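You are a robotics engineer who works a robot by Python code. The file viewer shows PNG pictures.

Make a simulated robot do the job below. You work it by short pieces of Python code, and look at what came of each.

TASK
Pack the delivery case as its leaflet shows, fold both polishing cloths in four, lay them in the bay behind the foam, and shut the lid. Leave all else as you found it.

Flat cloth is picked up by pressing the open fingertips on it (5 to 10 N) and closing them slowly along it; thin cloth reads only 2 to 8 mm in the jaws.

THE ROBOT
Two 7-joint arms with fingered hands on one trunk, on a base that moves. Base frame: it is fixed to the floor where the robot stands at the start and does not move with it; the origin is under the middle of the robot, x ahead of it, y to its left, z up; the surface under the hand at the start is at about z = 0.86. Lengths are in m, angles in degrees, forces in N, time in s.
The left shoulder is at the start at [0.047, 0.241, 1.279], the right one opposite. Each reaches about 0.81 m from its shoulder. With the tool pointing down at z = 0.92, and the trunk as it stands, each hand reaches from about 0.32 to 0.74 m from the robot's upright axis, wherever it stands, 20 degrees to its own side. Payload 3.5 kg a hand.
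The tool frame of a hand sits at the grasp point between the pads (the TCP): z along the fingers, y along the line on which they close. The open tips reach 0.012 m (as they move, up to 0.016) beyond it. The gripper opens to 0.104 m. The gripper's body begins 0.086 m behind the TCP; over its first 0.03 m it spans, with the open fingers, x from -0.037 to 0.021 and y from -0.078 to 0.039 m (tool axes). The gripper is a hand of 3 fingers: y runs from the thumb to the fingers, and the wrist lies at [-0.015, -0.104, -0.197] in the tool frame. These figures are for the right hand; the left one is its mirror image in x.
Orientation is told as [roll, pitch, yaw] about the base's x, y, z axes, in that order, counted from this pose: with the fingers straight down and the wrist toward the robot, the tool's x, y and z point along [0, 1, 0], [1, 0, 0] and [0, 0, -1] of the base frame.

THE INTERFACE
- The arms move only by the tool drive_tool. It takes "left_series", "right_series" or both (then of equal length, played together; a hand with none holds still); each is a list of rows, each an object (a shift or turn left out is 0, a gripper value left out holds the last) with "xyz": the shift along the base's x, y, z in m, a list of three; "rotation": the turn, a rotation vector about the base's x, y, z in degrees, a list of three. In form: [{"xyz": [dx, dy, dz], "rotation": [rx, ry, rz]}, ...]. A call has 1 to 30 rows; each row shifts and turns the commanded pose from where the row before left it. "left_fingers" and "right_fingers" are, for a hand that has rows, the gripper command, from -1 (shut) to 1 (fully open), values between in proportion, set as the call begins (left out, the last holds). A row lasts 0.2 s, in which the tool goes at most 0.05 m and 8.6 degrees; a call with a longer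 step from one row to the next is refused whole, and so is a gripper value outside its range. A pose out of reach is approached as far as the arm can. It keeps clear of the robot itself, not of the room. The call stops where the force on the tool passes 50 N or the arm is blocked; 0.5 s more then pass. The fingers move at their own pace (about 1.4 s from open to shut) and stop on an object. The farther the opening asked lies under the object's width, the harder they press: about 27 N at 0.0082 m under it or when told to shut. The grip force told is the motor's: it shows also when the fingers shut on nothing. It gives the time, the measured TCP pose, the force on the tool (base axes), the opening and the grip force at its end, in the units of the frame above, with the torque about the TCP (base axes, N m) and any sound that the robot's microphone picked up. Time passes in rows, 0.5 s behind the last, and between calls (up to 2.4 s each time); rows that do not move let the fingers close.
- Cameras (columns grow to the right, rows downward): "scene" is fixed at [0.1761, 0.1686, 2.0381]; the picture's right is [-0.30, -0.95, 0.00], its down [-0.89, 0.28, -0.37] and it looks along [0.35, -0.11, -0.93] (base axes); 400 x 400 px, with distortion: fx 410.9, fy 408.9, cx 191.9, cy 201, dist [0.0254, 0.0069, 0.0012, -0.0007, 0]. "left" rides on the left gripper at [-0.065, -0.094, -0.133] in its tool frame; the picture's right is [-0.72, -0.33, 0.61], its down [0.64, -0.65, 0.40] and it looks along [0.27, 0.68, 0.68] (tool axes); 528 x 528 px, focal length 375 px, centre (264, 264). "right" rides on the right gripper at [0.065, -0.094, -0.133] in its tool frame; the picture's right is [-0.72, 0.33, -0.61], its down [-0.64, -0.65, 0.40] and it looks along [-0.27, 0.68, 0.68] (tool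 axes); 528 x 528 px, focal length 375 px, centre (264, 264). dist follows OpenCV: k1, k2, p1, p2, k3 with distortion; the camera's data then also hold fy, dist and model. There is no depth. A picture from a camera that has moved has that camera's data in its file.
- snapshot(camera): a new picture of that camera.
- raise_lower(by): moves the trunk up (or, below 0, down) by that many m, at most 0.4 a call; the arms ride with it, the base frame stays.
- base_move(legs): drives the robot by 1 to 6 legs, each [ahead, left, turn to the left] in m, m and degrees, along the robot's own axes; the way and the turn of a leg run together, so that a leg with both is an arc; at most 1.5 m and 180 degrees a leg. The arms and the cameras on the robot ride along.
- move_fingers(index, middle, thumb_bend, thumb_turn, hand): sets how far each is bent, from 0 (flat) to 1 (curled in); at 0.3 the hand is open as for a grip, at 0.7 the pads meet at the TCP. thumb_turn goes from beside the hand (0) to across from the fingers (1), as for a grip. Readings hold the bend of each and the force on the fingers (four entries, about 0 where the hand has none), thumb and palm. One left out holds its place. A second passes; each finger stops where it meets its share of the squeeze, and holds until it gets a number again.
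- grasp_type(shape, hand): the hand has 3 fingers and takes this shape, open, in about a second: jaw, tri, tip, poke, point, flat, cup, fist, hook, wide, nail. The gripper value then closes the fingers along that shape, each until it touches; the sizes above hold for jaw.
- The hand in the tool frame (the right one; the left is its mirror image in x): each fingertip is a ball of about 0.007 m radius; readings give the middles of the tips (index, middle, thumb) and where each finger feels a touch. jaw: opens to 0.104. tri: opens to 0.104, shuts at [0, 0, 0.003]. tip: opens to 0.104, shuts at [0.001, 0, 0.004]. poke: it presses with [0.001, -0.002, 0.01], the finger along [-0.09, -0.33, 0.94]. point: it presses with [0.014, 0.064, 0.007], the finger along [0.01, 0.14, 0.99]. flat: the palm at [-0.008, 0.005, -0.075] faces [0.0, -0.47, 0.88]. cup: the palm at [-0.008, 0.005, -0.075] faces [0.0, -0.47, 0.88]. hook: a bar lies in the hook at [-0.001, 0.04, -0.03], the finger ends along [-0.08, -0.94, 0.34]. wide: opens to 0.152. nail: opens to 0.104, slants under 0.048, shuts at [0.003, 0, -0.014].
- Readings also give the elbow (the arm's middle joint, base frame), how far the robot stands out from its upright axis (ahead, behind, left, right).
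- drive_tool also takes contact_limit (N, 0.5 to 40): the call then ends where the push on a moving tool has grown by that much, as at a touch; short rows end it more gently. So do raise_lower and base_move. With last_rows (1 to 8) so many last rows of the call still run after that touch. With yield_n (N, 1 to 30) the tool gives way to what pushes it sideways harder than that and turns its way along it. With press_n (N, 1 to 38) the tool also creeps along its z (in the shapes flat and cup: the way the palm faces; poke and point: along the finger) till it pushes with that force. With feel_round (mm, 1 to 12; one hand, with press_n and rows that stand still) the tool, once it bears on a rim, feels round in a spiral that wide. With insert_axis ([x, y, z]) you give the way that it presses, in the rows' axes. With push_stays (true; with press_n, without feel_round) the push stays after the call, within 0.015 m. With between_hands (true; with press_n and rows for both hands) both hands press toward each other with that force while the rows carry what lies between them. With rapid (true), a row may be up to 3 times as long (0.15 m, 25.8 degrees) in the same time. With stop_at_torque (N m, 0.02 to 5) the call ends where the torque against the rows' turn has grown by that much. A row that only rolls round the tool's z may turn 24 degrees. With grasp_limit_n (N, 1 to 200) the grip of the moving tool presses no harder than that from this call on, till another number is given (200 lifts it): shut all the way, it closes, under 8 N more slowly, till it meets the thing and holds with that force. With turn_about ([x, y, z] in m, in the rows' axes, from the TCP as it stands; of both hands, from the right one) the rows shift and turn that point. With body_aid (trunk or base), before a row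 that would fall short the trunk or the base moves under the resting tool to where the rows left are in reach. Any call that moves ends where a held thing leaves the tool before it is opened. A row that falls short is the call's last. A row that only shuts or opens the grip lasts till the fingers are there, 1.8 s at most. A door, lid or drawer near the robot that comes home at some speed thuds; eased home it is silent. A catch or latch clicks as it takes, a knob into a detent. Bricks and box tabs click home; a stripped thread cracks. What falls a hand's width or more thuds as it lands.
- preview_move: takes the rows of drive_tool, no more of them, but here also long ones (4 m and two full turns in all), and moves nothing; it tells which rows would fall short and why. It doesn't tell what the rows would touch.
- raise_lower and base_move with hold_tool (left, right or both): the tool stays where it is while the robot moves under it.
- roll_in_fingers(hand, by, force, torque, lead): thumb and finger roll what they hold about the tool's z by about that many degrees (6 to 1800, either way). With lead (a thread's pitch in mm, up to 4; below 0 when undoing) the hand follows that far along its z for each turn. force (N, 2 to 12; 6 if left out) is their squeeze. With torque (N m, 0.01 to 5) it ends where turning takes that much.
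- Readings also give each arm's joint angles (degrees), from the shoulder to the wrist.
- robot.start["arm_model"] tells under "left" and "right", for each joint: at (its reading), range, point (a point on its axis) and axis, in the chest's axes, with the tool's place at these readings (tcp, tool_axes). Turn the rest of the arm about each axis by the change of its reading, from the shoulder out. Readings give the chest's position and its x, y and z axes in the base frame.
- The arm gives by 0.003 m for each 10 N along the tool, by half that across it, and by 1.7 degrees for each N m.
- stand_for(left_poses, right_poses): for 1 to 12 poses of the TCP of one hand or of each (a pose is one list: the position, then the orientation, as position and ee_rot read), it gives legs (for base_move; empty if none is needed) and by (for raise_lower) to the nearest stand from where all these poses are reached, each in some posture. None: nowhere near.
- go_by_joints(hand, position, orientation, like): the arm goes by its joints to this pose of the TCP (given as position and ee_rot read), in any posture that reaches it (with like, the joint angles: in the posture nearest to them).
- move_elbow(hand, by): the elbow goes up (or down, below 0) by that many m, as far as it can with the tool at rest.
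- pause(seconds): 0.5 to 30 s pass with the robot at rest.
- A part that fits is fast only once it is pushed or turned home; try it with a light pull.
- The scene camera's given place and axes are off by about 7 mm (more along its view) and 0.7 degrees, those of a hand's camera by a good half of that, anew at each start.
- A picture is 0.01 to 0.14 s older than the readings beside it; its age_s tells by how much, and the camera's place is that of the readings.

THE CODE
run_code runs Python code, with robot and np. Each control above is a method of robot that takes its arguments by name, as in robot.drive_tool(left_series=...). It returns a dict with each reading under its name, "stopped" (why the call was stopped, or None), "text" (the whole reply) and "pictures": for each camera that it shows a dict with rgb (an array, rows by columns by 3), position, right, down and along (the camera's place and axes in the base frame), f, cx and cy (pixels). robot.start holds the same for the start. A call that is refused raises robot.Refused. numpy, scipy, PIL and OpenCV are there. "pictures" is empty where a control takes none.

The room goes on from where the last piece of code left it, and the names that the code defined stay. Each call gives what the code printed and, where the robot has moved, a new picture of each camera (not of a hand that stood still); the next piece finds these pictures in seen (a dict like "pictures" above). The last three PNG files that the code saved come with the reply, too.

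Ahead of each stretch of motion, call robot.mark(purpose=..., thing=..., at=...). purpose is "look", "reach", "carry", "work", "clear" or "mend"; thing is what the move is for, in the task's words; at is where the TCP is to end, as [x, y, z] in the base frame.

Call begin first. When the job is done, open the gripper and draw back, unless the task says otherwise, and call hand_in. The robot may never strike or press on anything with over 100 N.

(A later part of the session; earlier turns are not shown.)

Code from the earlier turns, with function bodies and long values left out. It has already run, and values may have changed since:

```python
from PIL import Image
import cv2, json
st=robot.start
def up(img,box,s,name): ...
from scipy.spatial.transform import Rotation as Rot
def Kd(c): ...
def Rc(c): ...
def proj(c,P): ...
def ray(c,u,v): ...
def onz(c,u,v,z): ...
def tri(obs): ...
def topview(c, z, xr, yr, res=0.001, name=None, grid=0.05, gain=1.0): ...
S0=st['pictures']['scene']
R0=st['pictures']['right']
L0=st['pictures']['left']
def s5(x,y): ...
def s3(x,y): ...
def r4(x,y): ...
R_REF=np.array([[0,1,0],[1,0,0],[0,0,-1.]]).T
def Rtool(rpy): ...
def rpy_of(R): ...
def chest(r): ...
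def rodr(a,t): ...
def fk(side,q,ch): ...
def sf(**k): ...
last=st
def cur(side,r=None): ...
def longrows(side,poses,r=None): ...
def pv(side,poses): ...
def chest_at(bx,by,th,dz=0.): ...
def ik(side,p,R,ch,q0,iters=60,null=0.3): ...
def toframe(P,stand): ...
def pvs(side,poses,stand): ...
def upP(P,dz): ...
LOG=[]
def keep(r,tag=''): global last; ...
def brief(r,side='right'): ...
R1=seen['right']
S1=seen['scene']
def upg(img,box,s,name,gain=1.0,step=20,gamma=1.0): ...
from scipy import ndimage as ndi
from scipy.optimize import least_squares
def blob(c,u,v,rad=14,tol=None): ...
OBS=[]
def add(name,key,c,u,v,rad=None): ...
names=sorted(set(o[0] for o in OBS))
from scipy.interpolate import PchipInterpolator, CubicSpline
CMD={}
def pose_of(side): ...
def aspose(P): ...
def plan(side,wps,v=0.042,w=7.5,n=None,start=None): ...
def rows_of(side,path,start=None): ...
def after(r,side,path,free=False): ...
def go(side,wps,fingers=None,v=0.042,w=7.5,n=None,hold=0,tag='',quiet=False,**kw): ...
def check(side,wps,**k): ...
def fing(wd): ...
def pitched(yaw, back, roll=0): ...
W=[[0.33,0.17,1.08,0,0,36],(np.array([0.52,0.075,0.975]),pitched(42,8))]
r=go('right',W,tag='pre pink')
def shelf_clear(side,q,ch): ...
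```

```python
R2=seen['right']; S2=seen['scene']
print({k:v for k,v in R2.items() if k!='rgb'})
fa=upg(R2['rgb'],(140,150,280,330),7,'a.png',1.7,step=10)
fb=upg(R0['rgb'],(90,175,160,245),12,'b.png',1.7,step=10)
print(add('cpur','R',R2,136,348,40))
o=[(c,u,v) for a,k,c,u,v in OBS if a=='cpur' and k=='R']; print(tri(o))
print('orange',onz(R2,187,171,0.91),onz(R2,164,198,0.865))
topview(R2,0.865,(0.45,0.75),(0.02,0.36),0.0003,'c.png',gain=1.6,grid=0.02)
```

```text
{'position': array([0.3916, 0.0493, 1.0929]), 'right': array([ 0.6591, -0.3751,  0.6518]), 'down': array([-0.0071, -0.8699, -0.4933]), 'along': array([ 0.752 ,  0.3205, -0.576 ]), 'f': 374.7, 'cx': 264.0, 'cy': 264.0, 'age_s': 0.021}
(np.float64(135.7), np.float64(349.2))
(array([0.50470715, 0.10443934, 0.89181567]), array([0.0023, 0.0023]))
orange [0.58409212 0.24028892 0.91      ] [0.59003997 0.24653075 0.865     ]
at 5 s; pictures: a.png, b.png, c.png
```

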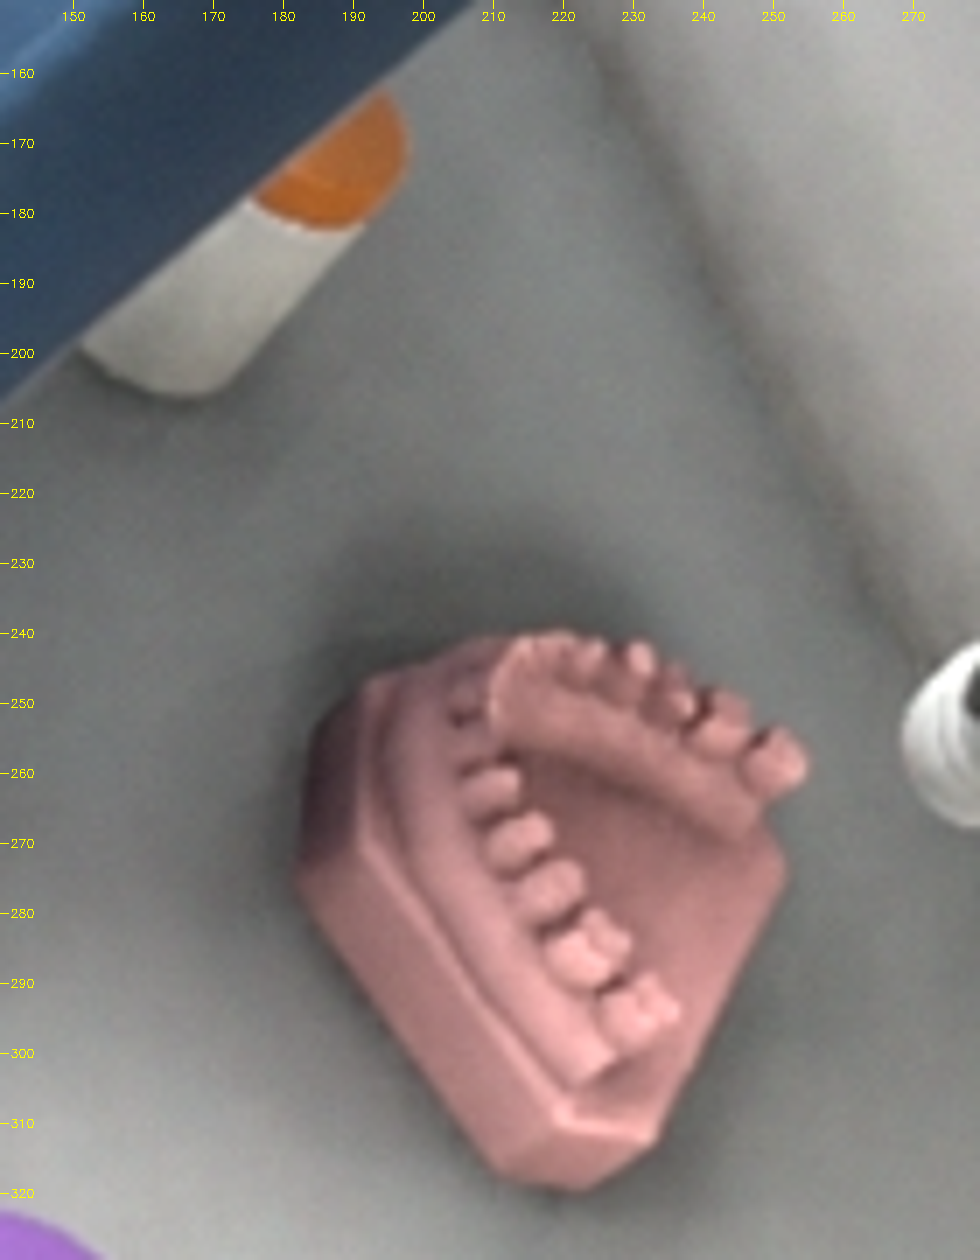

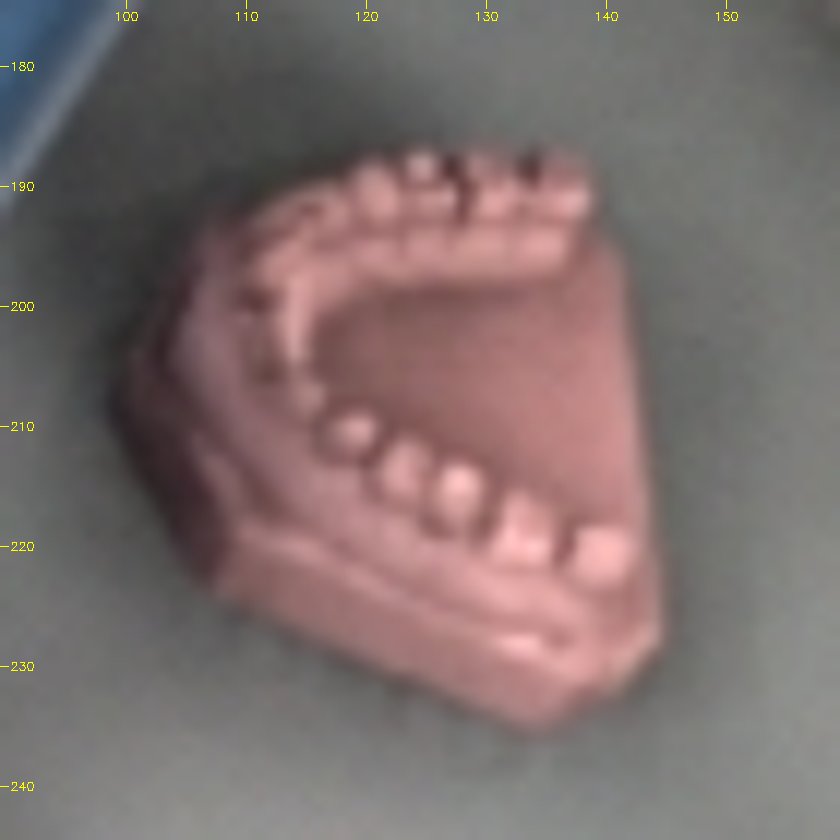

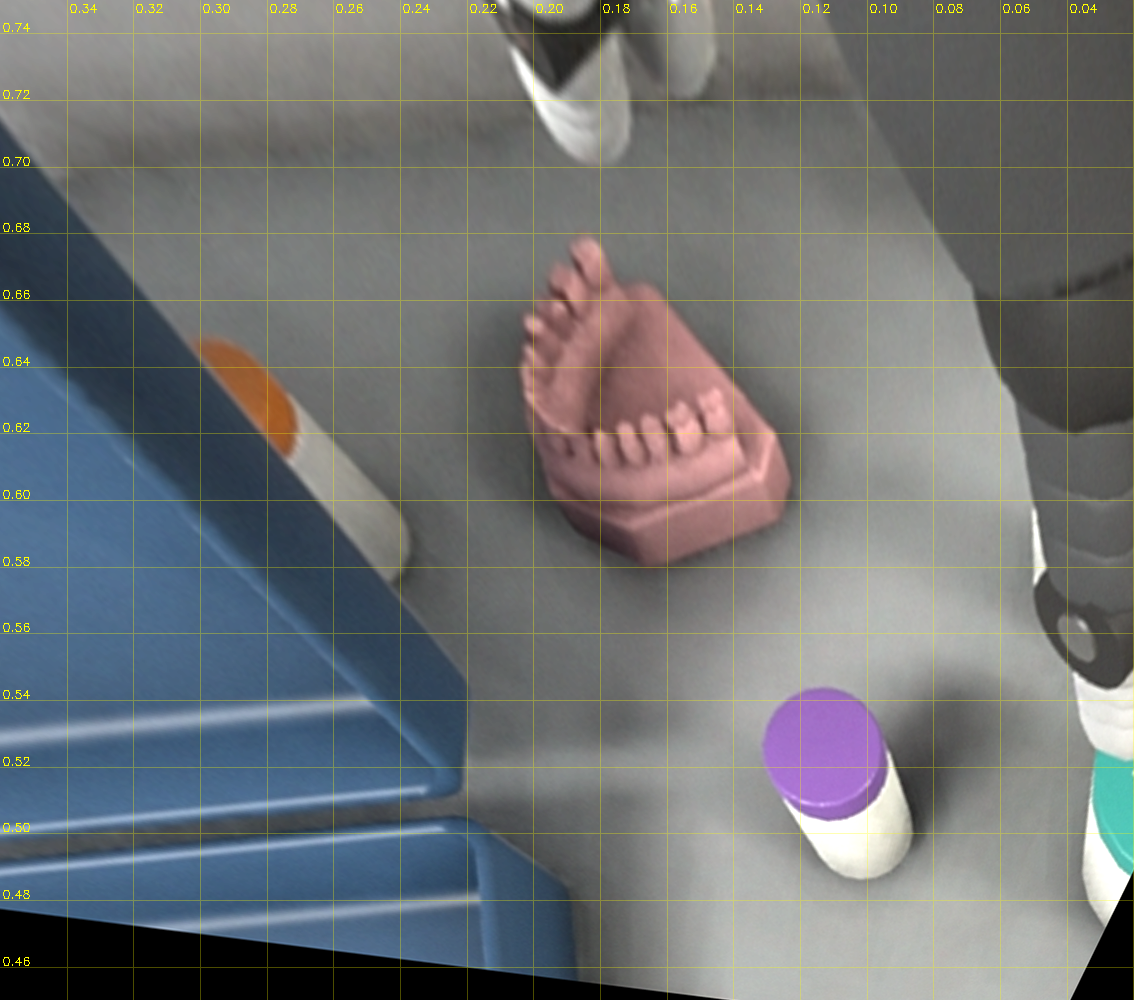

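```python
def addm(names,key,c,f,pts):
    for n,(X,Y) in zip(names,pts): OBS.append((n,key,c,*f(X,Y)))
nm=['pm2n','pm1n','pp2n','pp1n','pcn','pm2f','pm1f','pb1','pt2','pbf','pthf']
addm(nm,'R',R2,fa,[(645,1008),(590,948),(550,882),(522,836),(493,783),(778,762),(720,722),(500,1172),(655,1140),(297,878),(787,872)])
addm(nm,'R',R0,fb,[(603,553),(523,530),(460,490),(407,465),(354,432),(562,195),(498,197),(538,733),(661,635),(212,585),(622,262)])
CAL={'R':np.zeros(6),'S':np.zeros(6),'L':np.zeros(6)}
def fix(c,key,cal=None):
    x=(cal or CAL)[key]; R=Rc(c)
    # orthonormalise, then apply the mount correction in camera axes
    U,_,Vt=np.linalg.svd(R); R=U@Vt
    R2_=Rot.from_rotvec(x[3:]).as_matrix()@R
    d=dict(c); d['position']=np.array(c['position'])+R.T@x[:3]; d['right'],d['down'],d['along']=R2_
    return d
PT={}
def bundle(extra=None,verbose=True):
    names=sorted(n for n in set(o[0] for o in OBS) if sum(o[0]==n for o in OBS)>1)
    P0=np.array([tri([(fix(c,k),u,v) for a,k,c,u,v in OBS if a==n])[0] for n in names])
    keys=['R','S','L']
    obs=[o for o in OBS if o[0] in names]
    cams={}
    for o in obs: cams.setdefault(id(o[2]),(o[1],o[2],[]))[2].append((names.index(o[0]),o[3],o[4],o[0]))
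    ids=list(cams)
    def unpack(x):
        cal={k:x[6*i:6*i+6] for i,k in enumerate(keys)}
        nz=x[18:18+6*len(ids)].reshape(-1,6); P=x[18+6*len(ids):].reshape(-1,3); return cal,nz,P
    def f(x,det=False):
        cal,nz,P=unpack(x); res=[]; D=[]
        for j,i in enumerate(ids):
            k,c,l=cams[i]
            cc=fix(c,k,{k:cal[k]+(nz[j] if k!='S' else 0)})
            e=proj(cc,P[[a[0] for a in l]])-np.array([a[1:3] for a in l])
            res.append(e.ravel()/(0.3 if k=='S' else 0.6)); D+= [(a[3],k,j,ee.round(1)) for a,ee in zip(l,e)]
        if det: return D
        for k in keys:
            s=(0.006,0.010) if k=='S' else (0.003,0.006)
            res.append(np.r_[cal[k][:3]/s[0],cal[k][3:]/s[1]])
        res.append((nz/np.array([4e-4]*3+[1e-3]*3)).ravel())
        pt=dict(zip(names,P))
        for grp in PLANES:
            z=np.array([pt[n][2] for n in grp if n in pt])
            if len(z)>1: res.append((z-z.mean())/0.0004)
        for n,z in ZFIX.items():
            if n in pt: res.append([(pt[n][2]-z)/0.001])
        if extra: res.append(extra(cal,pt))
        return np.concatenate(res)
    x0=np.r_[np.concatenate([CAL[k] for k in keys]),np.zeros(6*len(ids)),P0.ravel()]
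    s=least_squares(f,x0,loss='soft_l1',f_scale=2,x_scale=0.001,max_nfev=30)
    cal,nz,P=unpack(s.x); CAL.update(cal); PT.update(zip(names,P))
    if verbose:
        for k in keys: print(k,(cal[k][:3]*1000).round(1),np.degrees(cal[k][3:]).round(2))
        print('big',[d for d in f(s.x,True) if np.abs(d[3]).max()>1.2])
PLANES=[['cpur','cyel','cblu','cgrn','cred','corg'],['lred','lpnk','lorg','lgre','lyel','lgrn','lgry','lblu','lpur']]; ZFIX={}
OBS[:]=[o for o in OBS if not(o[0]=='lpnk' and o[1]=='S')]
bundle()
for n in sorted(PT): print(n,PT[n].round(4))
```

```text
R [ 0.7 -2.2  2.6] [-0.49 -0.33 -0.11]
S [ 2.  -0.5 -2. ] [ 0.05 -0.12  0.5 ]
L [-0. -0. -0.] [ 0.  0. -0.]
big []
cblu [ 0.5687 -0.0803  0.9055]
cjar [0.496  0.009  0.9079]
cpur [0.5039 0.1053 0.9055]
cred [0.6735 0.0423 0.9055]
cyel [0.574  0.0386 0.9055]
lblu [0.2171 0.262  0.8899]
lgre [0.2192 0.381  0.8899]
lgrn [0.212  0.3173 0.8899]
lgry [0.2274 0.292  0.8899]
lorg [0.2019 0.4282 0.8899]
lpur [0.2223 0.2065 0.8899]
lred [0.1968 0.4835 0.8899]
lyel [0.207  0.3729 0.8899]
pb1 [0.5949 0.1298 0.871 ]
pbf [0.5791 0.1676 0.8735]
pcn [0.5905 0.1665 0.8973]
pm1f [0.6304 0.1747 0.8987]
pm1n [0.5971 0.146  0.8956]
pm2f [0.6394 0.1699 0.8972]
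pm2n [0.6014 0.1378 0.896 ]
pp1n [0.5925 0.16   0.8966]
pp2n [0.5944 0.1541 0.8963]
pt2 [0.6087 0.1269 0.8827]
pthf [0.6491 0.161  0.8837]
at 5 s; pictures: none, as the robot has not moved
```

```python
def sim(side,path,q=None,ch=None):
    q=np.array(q if q is not None else last[side+'_joint angles'],float); ch=ch or chest(last); out=[]
    for p,R in path:
        q,err,mg,pts=ik(side,p,R,ch,q,iters=12,null=0.0); out.append((q,err,shelf_clear(side,q,ch)))
    return {k:min(o[2][k] for o in out) for k in out[0][2]},round(max(o[1] for o in out),4),out[-1][0].round(0)
heel=(PT['pt2']+PT['pthf'])/2; yw=40.2
uu=np.array([np.cos(np.radians(yw)),np.sin(np.radians(yw)),0]); ff=np.array([-uu[1],uu[0],0])
G=heel+0.023*ff; G[2]=0.896; print(G)
H=G-0.010*uu+np.array([0,0,0.028])
W=[(np.array([0.565,0.118,0.948]),pitched(41,13)),(H,pitched(yw,10))]
print(check('right',W),sim('right',plan('right',W+[(G,pitched(yw,0))])))
```

```text
[0.61406698 0.16151536 0.896     ]
(5, 'every row is in reach') ({'wrist': 0.007, 'fore': -0.005, 'elbow': 0.081, 'hand': 0.04}, np.float64(0.0), array([  94.,   33., -133.,   62.,  -93.,   17., -144.]))
at 5 s; pictures: scene
```

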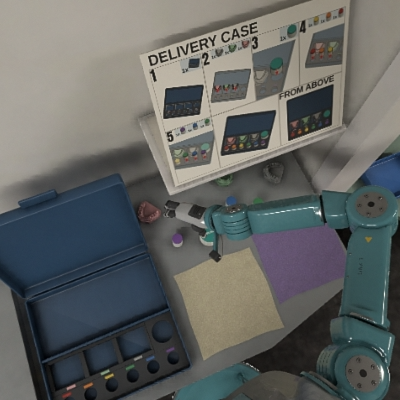

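```python
c=fix(S0,'S'); d=fix(R0,'R')
print('shelf bottom corner',tri([(c,*s5(205,975)),(d,240+112/4,462/4)]))
print('leaflet bl',tri([(c,*s5(228,932)),(d,240+244/4,442/4)]))
print('shelf right',onz(c,*s5(1083,640),1.185), 'back',onz(c,*s5(42,595),1.2))
fa=upg(S2['rgb'],(150,160,400,290),5,'a.png',1.3)
im=np.array(Image.open('a.png'))
p,R,pts,ax=fk('right',last['right_joint angles'],chest(last))
P=np.vstack([pts[3:],p,pts[5]+0.05*ax[5],pts[5]-0.05*ax[5]])
for i,(u,v) in enumerate(proj(fix(S2,'S'),P)):
    cv2.circle(im,(int((u-150+.5)*5),int((v-160+.5)*5)),4,(255,0,0),-1); cv2.putText(im,str(i),(int((u-150)*5+8),int((v-160)*5)),0,0.6,(255,255,0),2)
Image.fromarray(im).save('a.png')
print(ax.round(2),pts.round(3))
def swivel(side,q,ch,dz):
    q=np.array(q,float); p,R,pts,ax=fk(side,q,ch); z0=pts[3][2]
    for it in range(200):
        t,Rt,pts,ax=fk(side,q,ch)
        J=np.vstack([np.cross(ax,t-pts).T,0.3*ax.T]); nv=np.linalg.svd(J)[2][-1]
        g=sum(np.cross(ax[i],pts[3]-pts[i])[2]*nv[i] for i in range(3))
        e=z0+dz-pts[3][2]
        if abs(e)<0.002: break
        q=q+np.degrees(nv*np.sign(g*e)*0.03); q=ik(side,p,R,ch,q,iters=3,null=0)[0]
    return q
for dz in(-0.06,-0.1,-0.14):
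    q=swivel('right',last['right_joint angles'],chest(last),dz); print(dz,q.round(0),sim('right',plan('right',W+[(G,pitched(yw,0))]),q))
```

```text
shelf bottom corner (array([0.52191775, 0.10692264, 1.19252646]), array([0.0009, 0.0009]))
leaflet bl (array([0.53185025, 0.09210949, 1.2096383 ]), array([0.0002, 0.0002]))
shelf right [ 0.57113099 -0.34663743  1.185     ] back [0.73073226 0.12683813 1.2       ]
[[ 0.52 -0.86  0.  ]
 [ 0.01  0.   -1.  ]
 [ 0.78 -0.63  0.  ]
 [ 0.26  0.33  0.91]
 [ 0.24  0.89 -0.39]
 [-0.78 -0.06 -0.62]
 [ 0.53  0.47 -0.71]] [[ 0.05  -0.036  1.279]
 [ 0.085 -0.094  1.279]
 [ 0.155 -0.15   1.28 ]
 [ 0.336 -0.262  1.268]
 [ 0.385 -0.192  1.229]
 [ 0.431 -0.025  1.154]
 [ 0.46   0.002  1.116]]
-0.06 [  56.   70.  -69.  111. -137.   43. -136.] ({'wrist': 0.011, 'fore': 0.029, 'elbow': 0.098, 'hand': 0.04}, np.float64(0.0), array([  67.,   39.,  -77.,   62., -120.,   41., -159.]))
-0.1 [  37.   65.  -44.  111. -136.   50. -145.] ({'wrist': 0.016, 'fore': 0.037, 'elbow': 0.121, 'hand': 0.04}, np.float64(0.0), array([  56.,   35.,  -53.,   62., -130.,   49., -167.]))
-0.14 [  25.   58.  -27.  111. -137.   57. -154.] ({'wrist': 0.019, 'fore': 0.037, 'elbow': 0.137, 'hand': 0.04}, np.float64(0.0014), array([  51.,   31.,  -42.,   62., -136.,   54., -172.]))
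at 5 s; pictures: a.png
```

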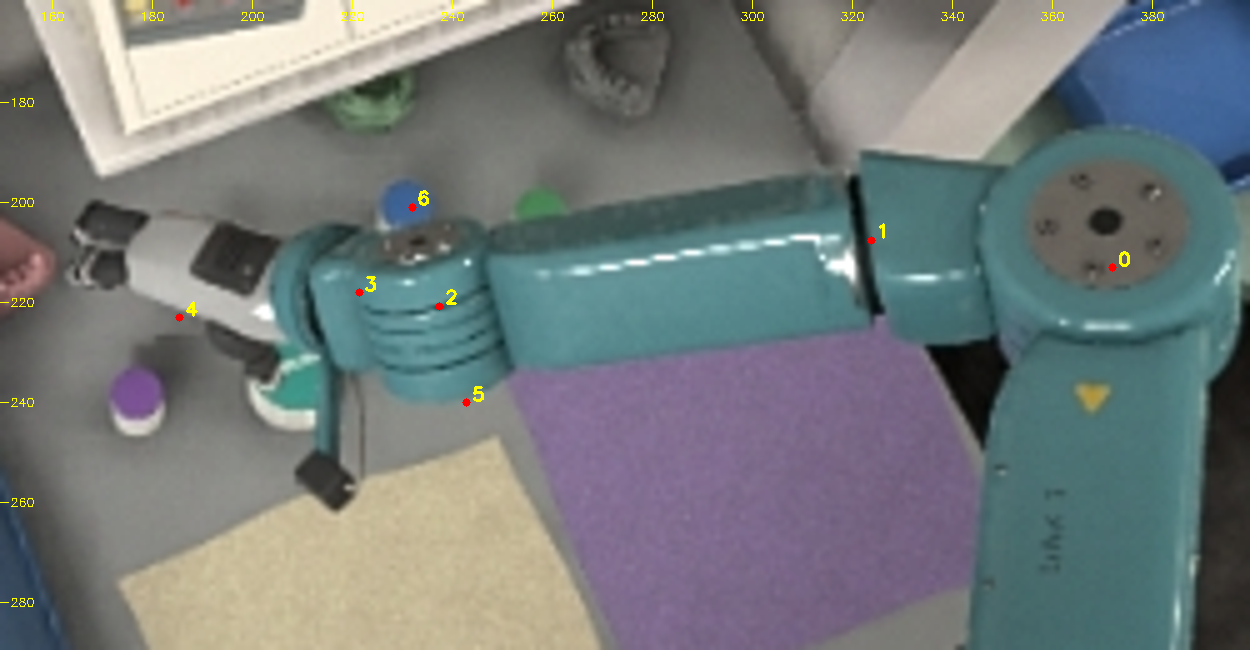

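```python
def shelf_clear(side,q,ch):
    p,R,pts,ax=fk(side,q,ch)
    Z=rodr([0,0,1],np.radians(-4.5))
    def dist(P):
        l=Z@(P-np.array([0.520,0.110,1.187]))
        d=np.array([max(-l[0],0),max(l[1],0,-0.47-l[1]),max(-l[2],0,l[2]-0.025)]); return np.linalg.norm(d)
    out={}
    out['wrist']=min(dist(pts[5]+t*ax[5]) for t in(-0.02,0,0.02))-0.037
    out['fore']=min(dist(pts[5]-t*ax[4]*np.sign((pts[5]-pts[4])@ax[4])) for t in np.linspace(0,0.28,20))-0.037
    out['elbow']=dist(pts[3])-0.07
    out['hand']=min(dist(pts[5]+t*(p+R@np.array([0,0.03,-0.06])-pts[5])) for t in np.linspace(0,1,8))-0.04
    return {k:round(float(v),3) for k,v in out.items()}
robot.mark(purpose='reach',thing='pink model',at=G.tolist())
r=keep(robot.move_elbow(hand='right',by=-0.05)); brief(r)
print(sim('right',plan('right',W+[(G,pitched(yw,0))])))
r=go('right',W,fingers=fing(0.094),v=0.03,tag='hover pink')
print(shelf_clear('right',r['right_joint angles'],chest(r)),r['right_fingertips'])
```

```text
t 6.7 stop None pos [0.5181, 0.077, 0.9746] rot [0.0, -8.1, 42.1] F [-0.1, 0.5, 0.0] T [0.04, -0.01, 0.0] w 0.1039 gf 0.1 q [65.9, 71.0, -80.5, 111.5, -138.0, 41.2, -131.5] elb [0.3213, -0.2702, 1.224]
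({'wrist': 0.035, 'fore': 0.035, 'elbow': 0.095, 'hand': 0.049}, np.float64(0.0), array([  73.,   39.,  -89.,   62., -115.,   36., -155.]))
t 8.9 stop None pos [0.604, 0.157, 0.9233] rot [0.2, -10.1, 40.3] F [0.9, 0.4, 0.2] T [-0.05, 0.0, 0.01] w 0.0962 gf 0.1 q [67.8, 48.4, -82.9, 78.6, -135.0, 32.7, -138.6] elb [0.3634, -0.166, 1.1822]
["right joints allow a turn about the tool's z of: [110.0, -10.0]"]
{'wrist': 0.04, 'fore': 0.046, 'elbow': 0.109, 'hand': 0.048} [[0.0058, 0.0508, 0.0049], [-0.0109, 0.0542, 0.0038], [-0.0003, -0.0547, 0.0028]]
at 9 s; pictures: scene, right
```

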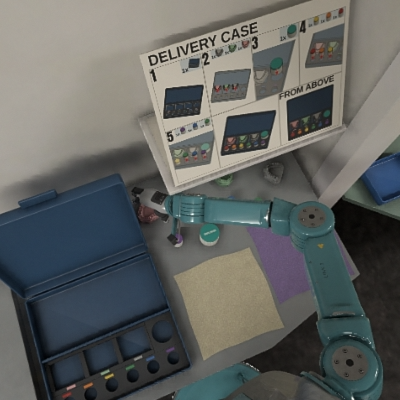

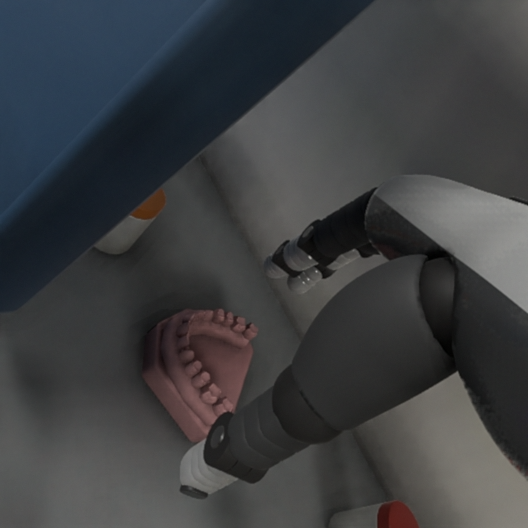

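```python
def after(r,side,path,free=False):
    p,R=cur(side,r)
    if r['stopped'] or free or np.linalg.norm(p-path[-1][0])>0.006: CMD.pop(side,None)
    else:
        dR=Rot.from_matrix(R@path[-1][1].T).as_rotvec()
        CMD[side]=(path[-1][0]+0.55*(p-path[-1][0]),Rot.from_rotvec(0.5*dR).as_matrix()@path[-1][1])
CMD['right']=(np.array([0.6043,0.1567,0.9233]),CMD['right'][1])
R3=seen['right']
fa=upg(R3['rgb'],(130,295,280,455),7,'a.png',2.4,step=10)
im=np.array(Image.open('a.png'))
for n in nm:
    u,v=proj(fix(R3,'R'),PT[n])[0]; X,Y=int((u-130+.5)*7),int((v-295+.5)*7)
    cv2.circle(im,(X,Y),3,(0,255,0),-1); cv2.putText(im,n,(X+4,Y),0,0.45,(0,255,0),1)
Image.fromarray(im).save('a.png')
fb=upg(R3['rgb'],(80,150,200,270),7,'b.png',2.4,step=10)
fc=upg(R3['rgb'],(160,220,360,510),4,'c.png',2.0,step=20)
im=np.array(Image.open('c.png')); p,R=cur('right')
for t in last['right_fingertips']:
    P=p+R@np.array(t); cc=fix(R3,'R'); u,v=proj(cc,P)[0]; rad=0.007*374.7/((P-cc['position'])@cc['along'])
    cv2.circle(im,(int((u-160+.5)*4),int((v-220+.5)*4)),int(rad*4),(0,255,0),1)
Image.fromarray(im).save('c.png')
```

```text
at 9 s; pictures: a.png, b.png, c.png
```

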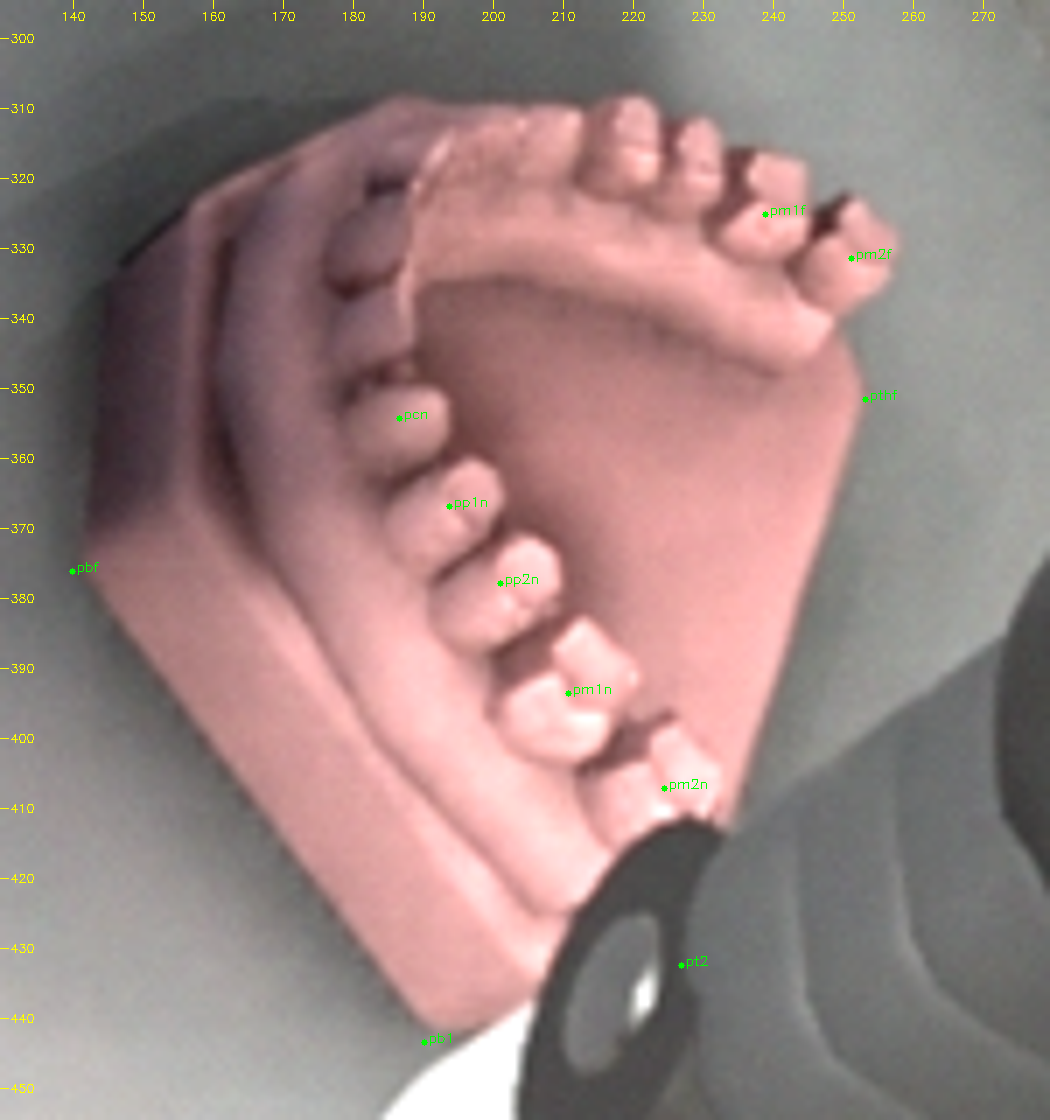

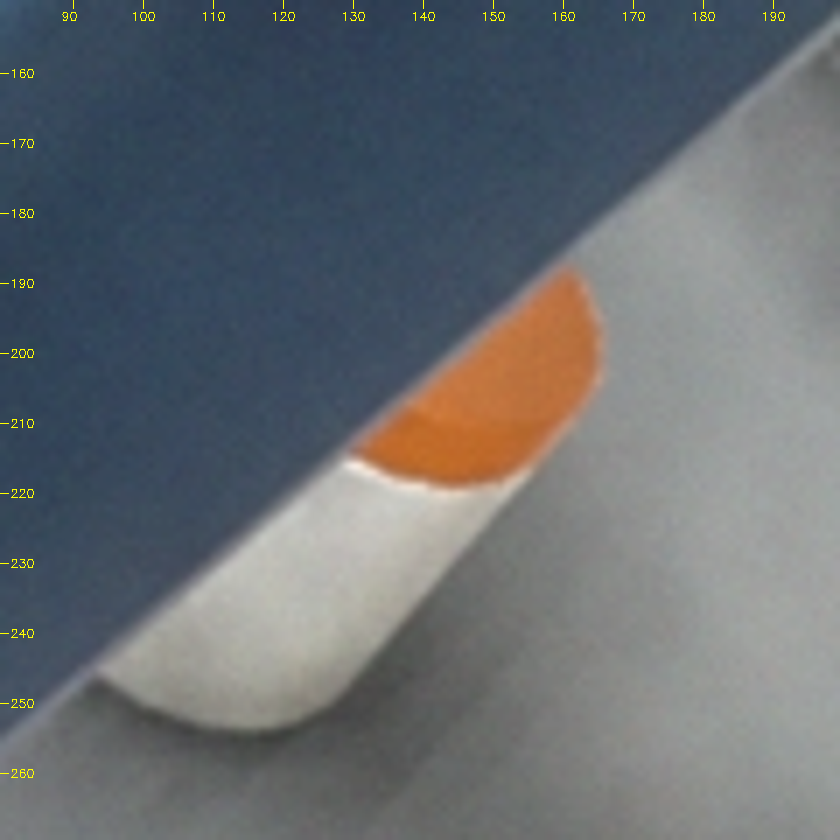

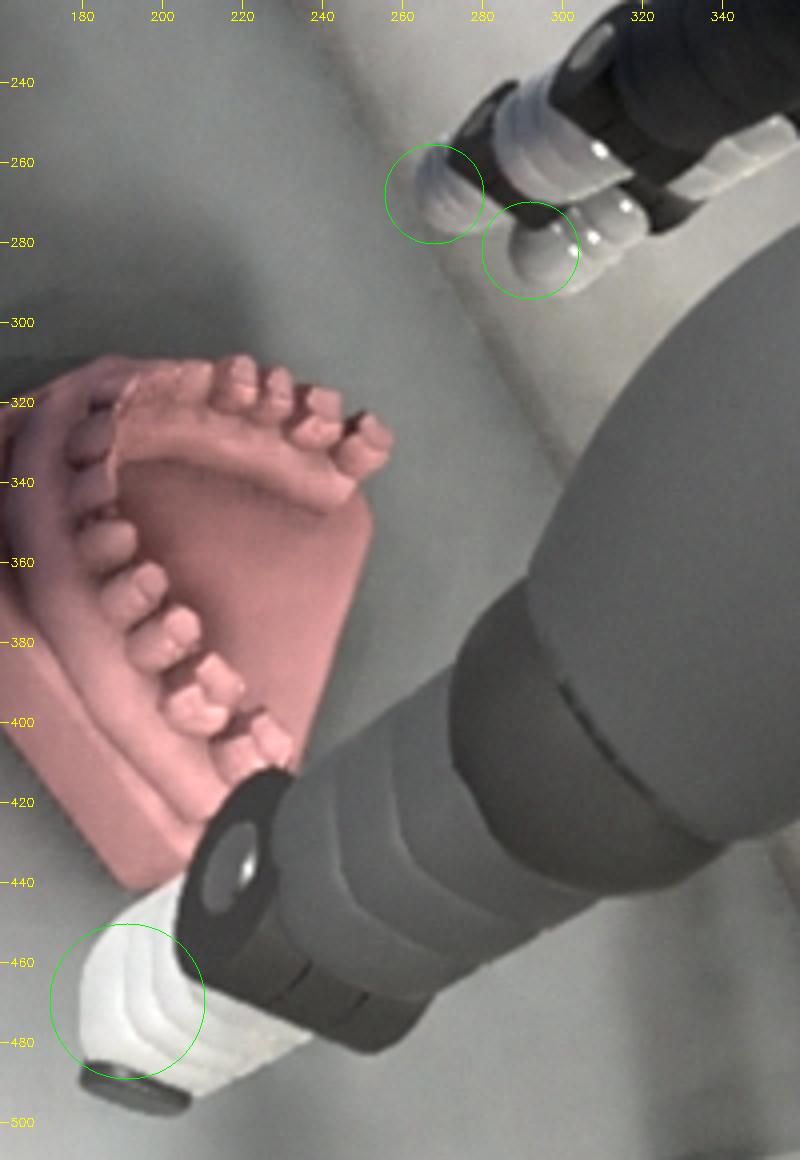

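```python
addm(['pm1n','pp2n','pp1n','pcn','pm2f','pm1f','pb1','pbf','pthf'],'R',R3,fa,[(572,692),(505,585),(455,507),(403,420),(852,252),(768,208),(437,1030),(80,555),(863,385)])
bundle()
for n in nm+['cpur','lblu']: print(n,PT[n].round(4))
heel=(PT['pt2']+PT['pthf'])/2
G=heel+0.023*ff; G[2]=PT['pm1n'][2]+0.002; print(G)
r=go('right',[(G,pitched(yw,0))],v=0.015,w=4,tag='at pink',contact_limit=6)
print(shelf_clear('right',r['right_joint angles'],chest(r)),r['right_fingertips'])
```

```text
R [ 0.9 -1.7  2.4] [-0.54 -0.36 -0.15]
S [ 2.  -0.7 -2.5] [ 0.04 -0.13  0.49]
L [-0. -0. -0.] [-0.  0. -0.]
big []
pm2n [0.6021 0.1377 0.8958]
pm1n [0.5969 0.1455 0.8961]
pp2n [0.594  0.1535 0.8972]
pp1n [0.5923 0.1594 0.8972]
pcn [0.5902 0.1658 0.8981]
pm2f [0.6405 0.1701 0.8967]
pm1f [0.6313 0.1748 0.8984]
pb1 [0.5966 0.1298 0.87  ]
pt2 [0.6094 0.1268 0.8824]
pbf [0.5809 0.1684 0.8719]
pthf [0.6519 0.162  0.8817]
cpur [0.5042 0.1051 0.9053]
lblu [0.2174 0.2619 0.8899]
[0.61582203 0.16196992 0.89810647]
t 10.6 stop None pos [0.6155, 0.1627, 0.8996] rot [0.3, 0.0, 40.5] F [0.6, 0.6, 0.0] T [-0.02, 0.03, 0.01] w 0.0961 gf 0.1 q [72.0, 39.2, -86.5, 61.8, -114.3, 37.2, -157.4] elb [0.368, -0.1143, 1.184]
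["right joints allow a turn about the tool's z of: [80.0, 0.0]"]
{'wrist': 0.048, 'fore': 0.033, 'elbow': 0.096, 'hand': 0.05} [[0.006, 0.0517, 0.005], [-0.0109, 0.0542, 0.0038], [-0.0003, -0.0547, 0.0028]]
at 11 s; pictures: scene, right
```

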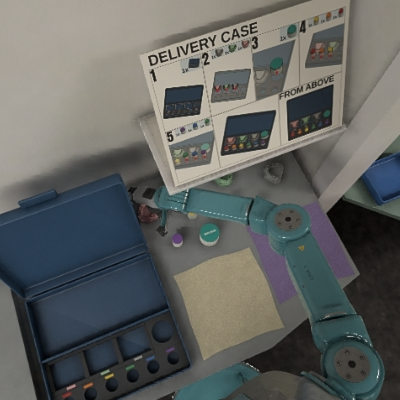

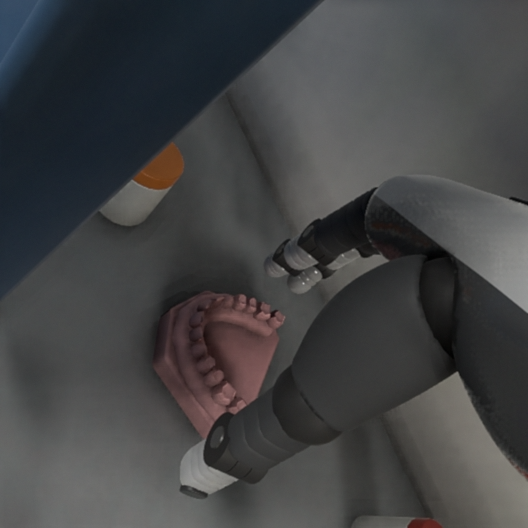

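```python
R4=seen['right']
def grip(side,fingers,limit=None,shift=(0,0,0),n=1,**kw):
    a={side+'_series':[{'xyz':[float(x) for x in shift]}]+[{'xyz':[0,0,0]}]*(n-1),side+'_fingers':float(fingers)}
    if limit: a['grasp_limit_n']=limit
    p,R=pose_of(side)
    r=keep(robot.drive_tool(**a,**kw),'grip'); after(r,side,[(p+np.array(shift),R)],free='press_n' in kw); brief(r,side)
    print('  tips',r[side+'_fingertips'],'ff',r[side+'_finger forces'],[l for l in r['text'].split('\n') if not any(l.startswith(x) for x in('t:','left_','right_','trunk','robot x','stands','chest'))],{k:v for k,v in r.items() if 'touch' in k})
    return r
r=grip('right',-1,12)
print(r['text'])
```

```text
t 13.0 stop None pos [0.6152, 0.1626, 0.8999] rot [0.2, 0.0, 40.5] F [-0.2, -0.3, 0.8] T [-0.02, 0.0, 0.01] w 0.066 gf 5.1 q [72.0, 39.2, -86.5, 61.9, -114.5, 37.2, -157.3] elb [0.372, -0.1172, 1.1846]
  tips [[0.006, 0.0517, 0.005], [-0.0103, 0.0315, 0.0037], [0.0, -0.036, 0.0032]] ff [0.0, 2.0, 0.0, 0.0, 2.1, 0.1] ["right joints allow a turn about the tool's z of: [80.0, 0.0]"] {'right_touch': [None, [-0.0128, 0.0278, 0.0083], [-0.0011, -0.0319, 0.0078]]}
t: 13.0
left_position: [-0.0115, 0.6146, 1.2752]
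left_ee_rot: [-0.1, 0.0, 31.1]
left_ft_force: [-0.5, 0.4, -0.3]
left_mean force: [-0.07, -0.15, 0.08]
left_torque: [0.03, -0.01, 0.0]
left_grip_width: 0.1038
left_grip_force: 0.0
left_shape: jaw
left_bend: [0.3, 0.3, 0.3, 0.97]
left_finger forces: [0.0, 0.0, 0.1, 0.1, 0.1, 0.0]
left_fingertips: [[-0.006, 0.0569, 0.0029], [0.0113, 0.0588, 0.004], [-0.0001, -0.0591, 0.0023]]
left_joint angles: [64.8, 103.6, -21.7, 123.7, 101.7, -85.1, 28.0]
left_elbow: [-0.3474, 0.5504, 1.3319]
right_position: [0.6152, 0.1626, 0.8999]
right_ee_rot: [0.2, 0.0, 40.5]
right_ft_force: [-0.2, -0.3, 0.8]
right_mean force: [-0.08, -0.11, 0.31]
right_torque: [-0.02, 0.0, 0.01]
right_grip_width: 0.066
right_grip_force: 5.1
right_shape: jaw
right_bend: [0.35, 0.51, 0.46, 0.99]
right_finger forces: [0.0, 2.0, 0.0, 0.0, 2.1, 0.1]
right_fingertips: [[0.006, 0.0517, 0.005], [-0.0103, 0.0315, 0.0037], [0.0, -0.036, 0.0032]]
right_touch: [-, [-0.0128, 0.0278, 0.0083], [-0.0011, -0.0319, 0.0078]]
right_joint angles: [72.0, 39.2, -86.5, 61.9, -114.5, 37.2, -157.3]
right_elbow: [0.372, -0.1172, 1.1846]
right joints allow a turn about the tool's z of: [80.0, 0.0]
trunk travel left (down, up): [-0.375, 0.379]
robot x, y, heading: [-0.0804, 0.0884, 30.8]
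stands out: [0.702, 0.24, 0.607, 0.471]
chest position: [-0.0565, 0.102, 1.2812]
chest axes: [[0.8548, 0.5135, -0.0752], [-0.515, 0.8572, 0.0], [0.0645, 0.0388, 0.9972]]
at 13 s; pictures: scene, right
```

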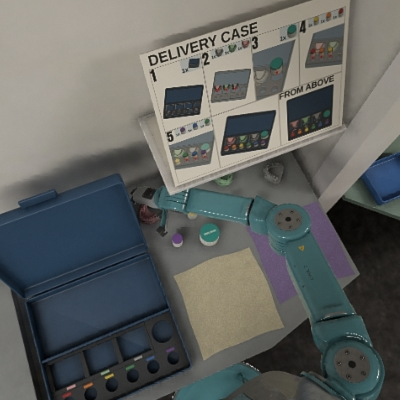

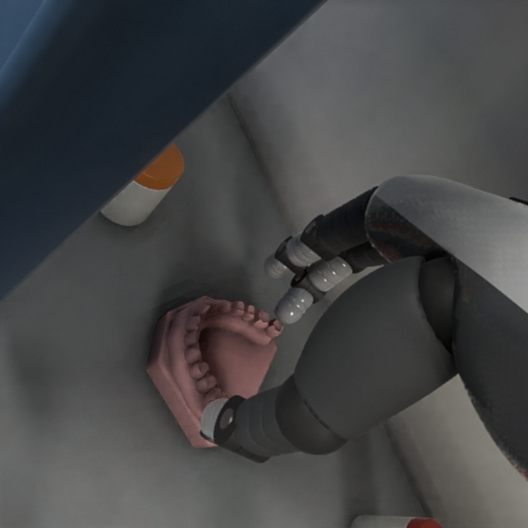

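```python
R5=seen['right']
fa=upg(R4['rgb'],(130,220,370,470),4,'a.png',2.2,step=20)
fb=upg(R5['rgb'],(130,220,370,470),4,'b.png',2.2,step=20)
for nme,c,rr in(('a.png',R4,LOG[-2][1]),('b.png',R5,LOG[-1][1])):
    im=np.array(Image.open(nme)); cc=fix(c,'R'); p,R=cur('right',rr)
    for n in nm:
        u,v=proj(cc,PT[n])[0]; cv2.circle(im,(int((u-130+.5)*4),int((v-220+.5)*4)),3,(0,255,0),-1)
    for t in rr['right_fingertips']:
        P=p+R@np.array(t); u,v=proj(cc,P)[0]; rad=0.007*374.7/((P-cc['position'])@cc['along'])
        cv2.circle(im,(int((u-130+.5)*4),int((v-220+.5)*4)),int(rad*4),(0,255,255),1)
    Image.fromarray(im).save(nme)
p,R=cur('right')
for t in last['right_touch'][1:]: print(p+R@np.array(t))
for tag,rr in LOG: print(tag,rr['right_bend'],rr['right_fingertips'])
```

```text
[0.64463335 0.17094355 0.89155537]
[0.59163976 0.14106687 0.89209621]
base1 [0.3, 0.3, 0.3, 0.97] [[0.0063, 0.0582, 0.0024], [-0.0111, 0.0594, 0.0042], [-0.0003, -0.059, 0.002]]
pre pink [0.3, 0.3, 0.3, 0.97] [[0.0063, 0.0582, 0.0024], [-0.0111, 0.0594, 0.0042], [-0.0003, -0.059, 0.002]]
 [0.3, 0.3, 0.3, 0.97] [[0.0063, 0.0582, 0.0024], [-0.0111, 0.0594, 0.0042], [-0.0003, -0.059, 0.002]]
hover pink [0.34, 0.34, 0.33, 0.98] [[0.0058, 0.0508, 0.0049], [-0.0109, 0.0542, 0.0038], [-0.0003, -0.0547, 0.0028]]
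at pink [0.34, 0.34, 0.33, 0.98] [[0.006, 0.0517, 0.005], [-0.0109, 0.0542, 0.0038], [-0.0003, -0.0547, 0.0028]]
grip [0.35, 0.51, 0.46, 0.99] [[0.006, 0.0517, 0.005], [-0.0103, 0.0315, 0.0037], [0.0, -0.036, 0.0032]]
at 13 s; pictures: a.png, b.png
```

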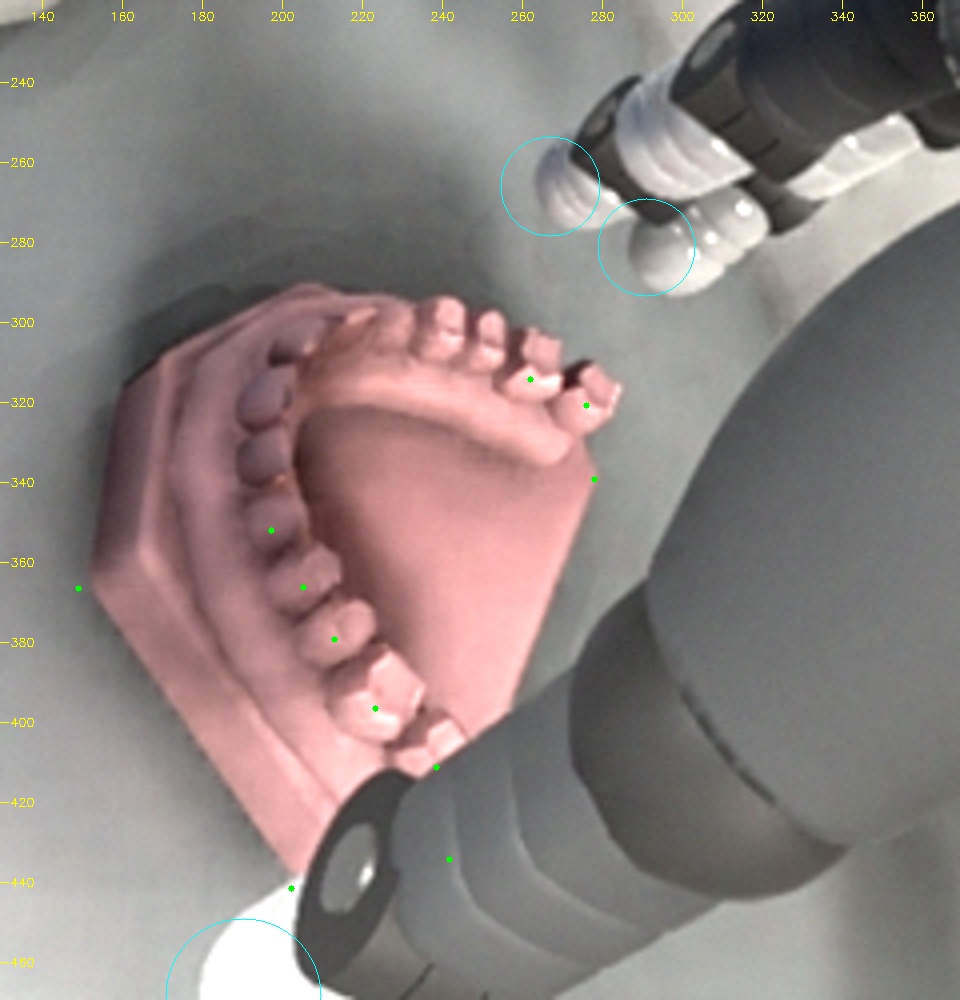

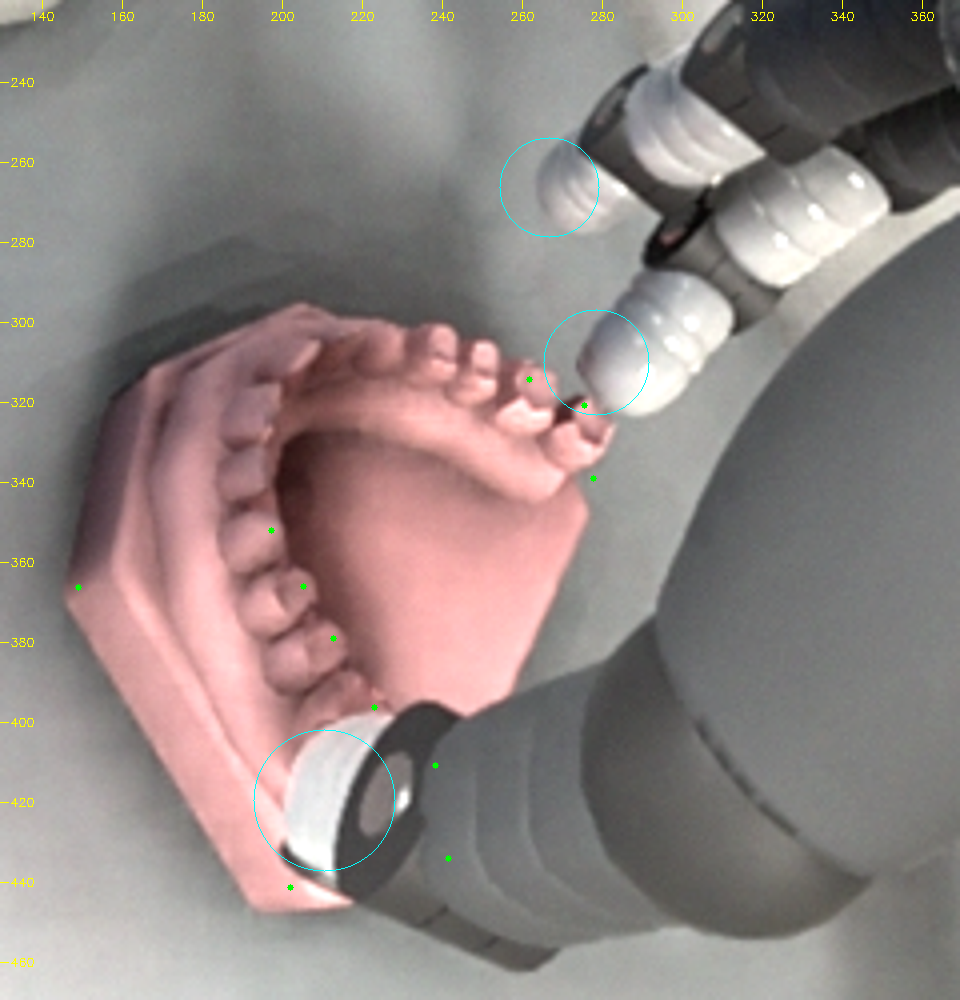

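```python
def toolcam(side):
    # nominal camera in the tool frame
    rr=st; p,R=cur(side,rr); c=st['pictures'][side]
    d=dict(c); d['position']=np.array([0.065 if side=='right' else -0.065,-0.094,-0.133])
    d['position']=R.T@(np.array(c['position'])-p)
    for k in('right','down','along'): d[k]=R.T@np.array(c[k])
    return d
for tag,rr in LOG:
    if 'right' in rr['pictures']:
        p,R=cur('right',rr); c=rr['pictures']['right']; print(tag,(R.T@(c['position']-p)).round(4),(R.T@c['along']).round(4),(R.T@c['right']).round(4))
TC=toolcam('right'); print({k:TC[k] for k in('position','right','along')})
fb=upg(R5['rgb'],(250,235,340,335),10,'a.png',1.8,step=10)
im=np.array(Image.open('a.png'))
for t in last['right_fingertips'][:2]:
    u,v=proj(TC,t)[0]; rad=0.007*374.7/((np.array(t)-TC['position'])@TC['along']); print(u,v,rad)
    cv2.circle(im,(int((u-250+.5)*10),int((v-235+.5)*10)),int(rad*10),(0,255,255),1)
Image.fromarray(im).save('a.png')
fb=upg(R0['rgb'],(250,215,340,305),10,'b.png',1.3,step=10)
im=np.array(Image.open('b.png'))
for t in st['right_fingertips'][:2]:
    u,v=proj(TC,t)[0]; rad=0.007*374.7/((np.array(t)-TC['position'])@TC['along']); print(u,v,rad)
    cv2.circle(im,(int((u-250+.5)*10),int((v-215+.5)*10)),int(rad*10),(0,255,255),1)
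Image.fromarray(im).save('b.png')
TL=toolcam('left')
fb=upg(L0['rgb'],(190,205,280,295),10,'c.png',1.3,step=10)
im=np.array(Image.open('c.png'))
for t in st['left_fingertips'][:2]:
    u,v=proj(TL,t)[0]; rad=0.007*374.7/((np.array(t)-TL['position'])@TL['along']); print(u,v,rad)
    cv2.circle(im,(int((u-190+.5)*10),int((v-205+.5)*10)),int(rad*10),(0,255,255),1)
Image.fromarray(im).save('c.png')
```

```text
{'position': array([ 0.065 , -0.0947, -0.1333]), 'right': array([-0.7199,  0.3263, -0.6126]), 'along': array([-0.2682,  0.6833,  0.6791])}
273.86294563621766 260.58212774477073 12.503190866364015
285.5304365806828 303.80346694065344 13.149700433089338
279.9136246762665 250.9400398721537 12.350394667364306
299.63387716425024 270.2965317085595 11.972185858497335
251.3166349343724 253.88076036783093 12.388276323599408
230.43010288195467 271.8204391866214 12.008984143141198
at 13 s; pictures: a.png, b.png, c.png
```

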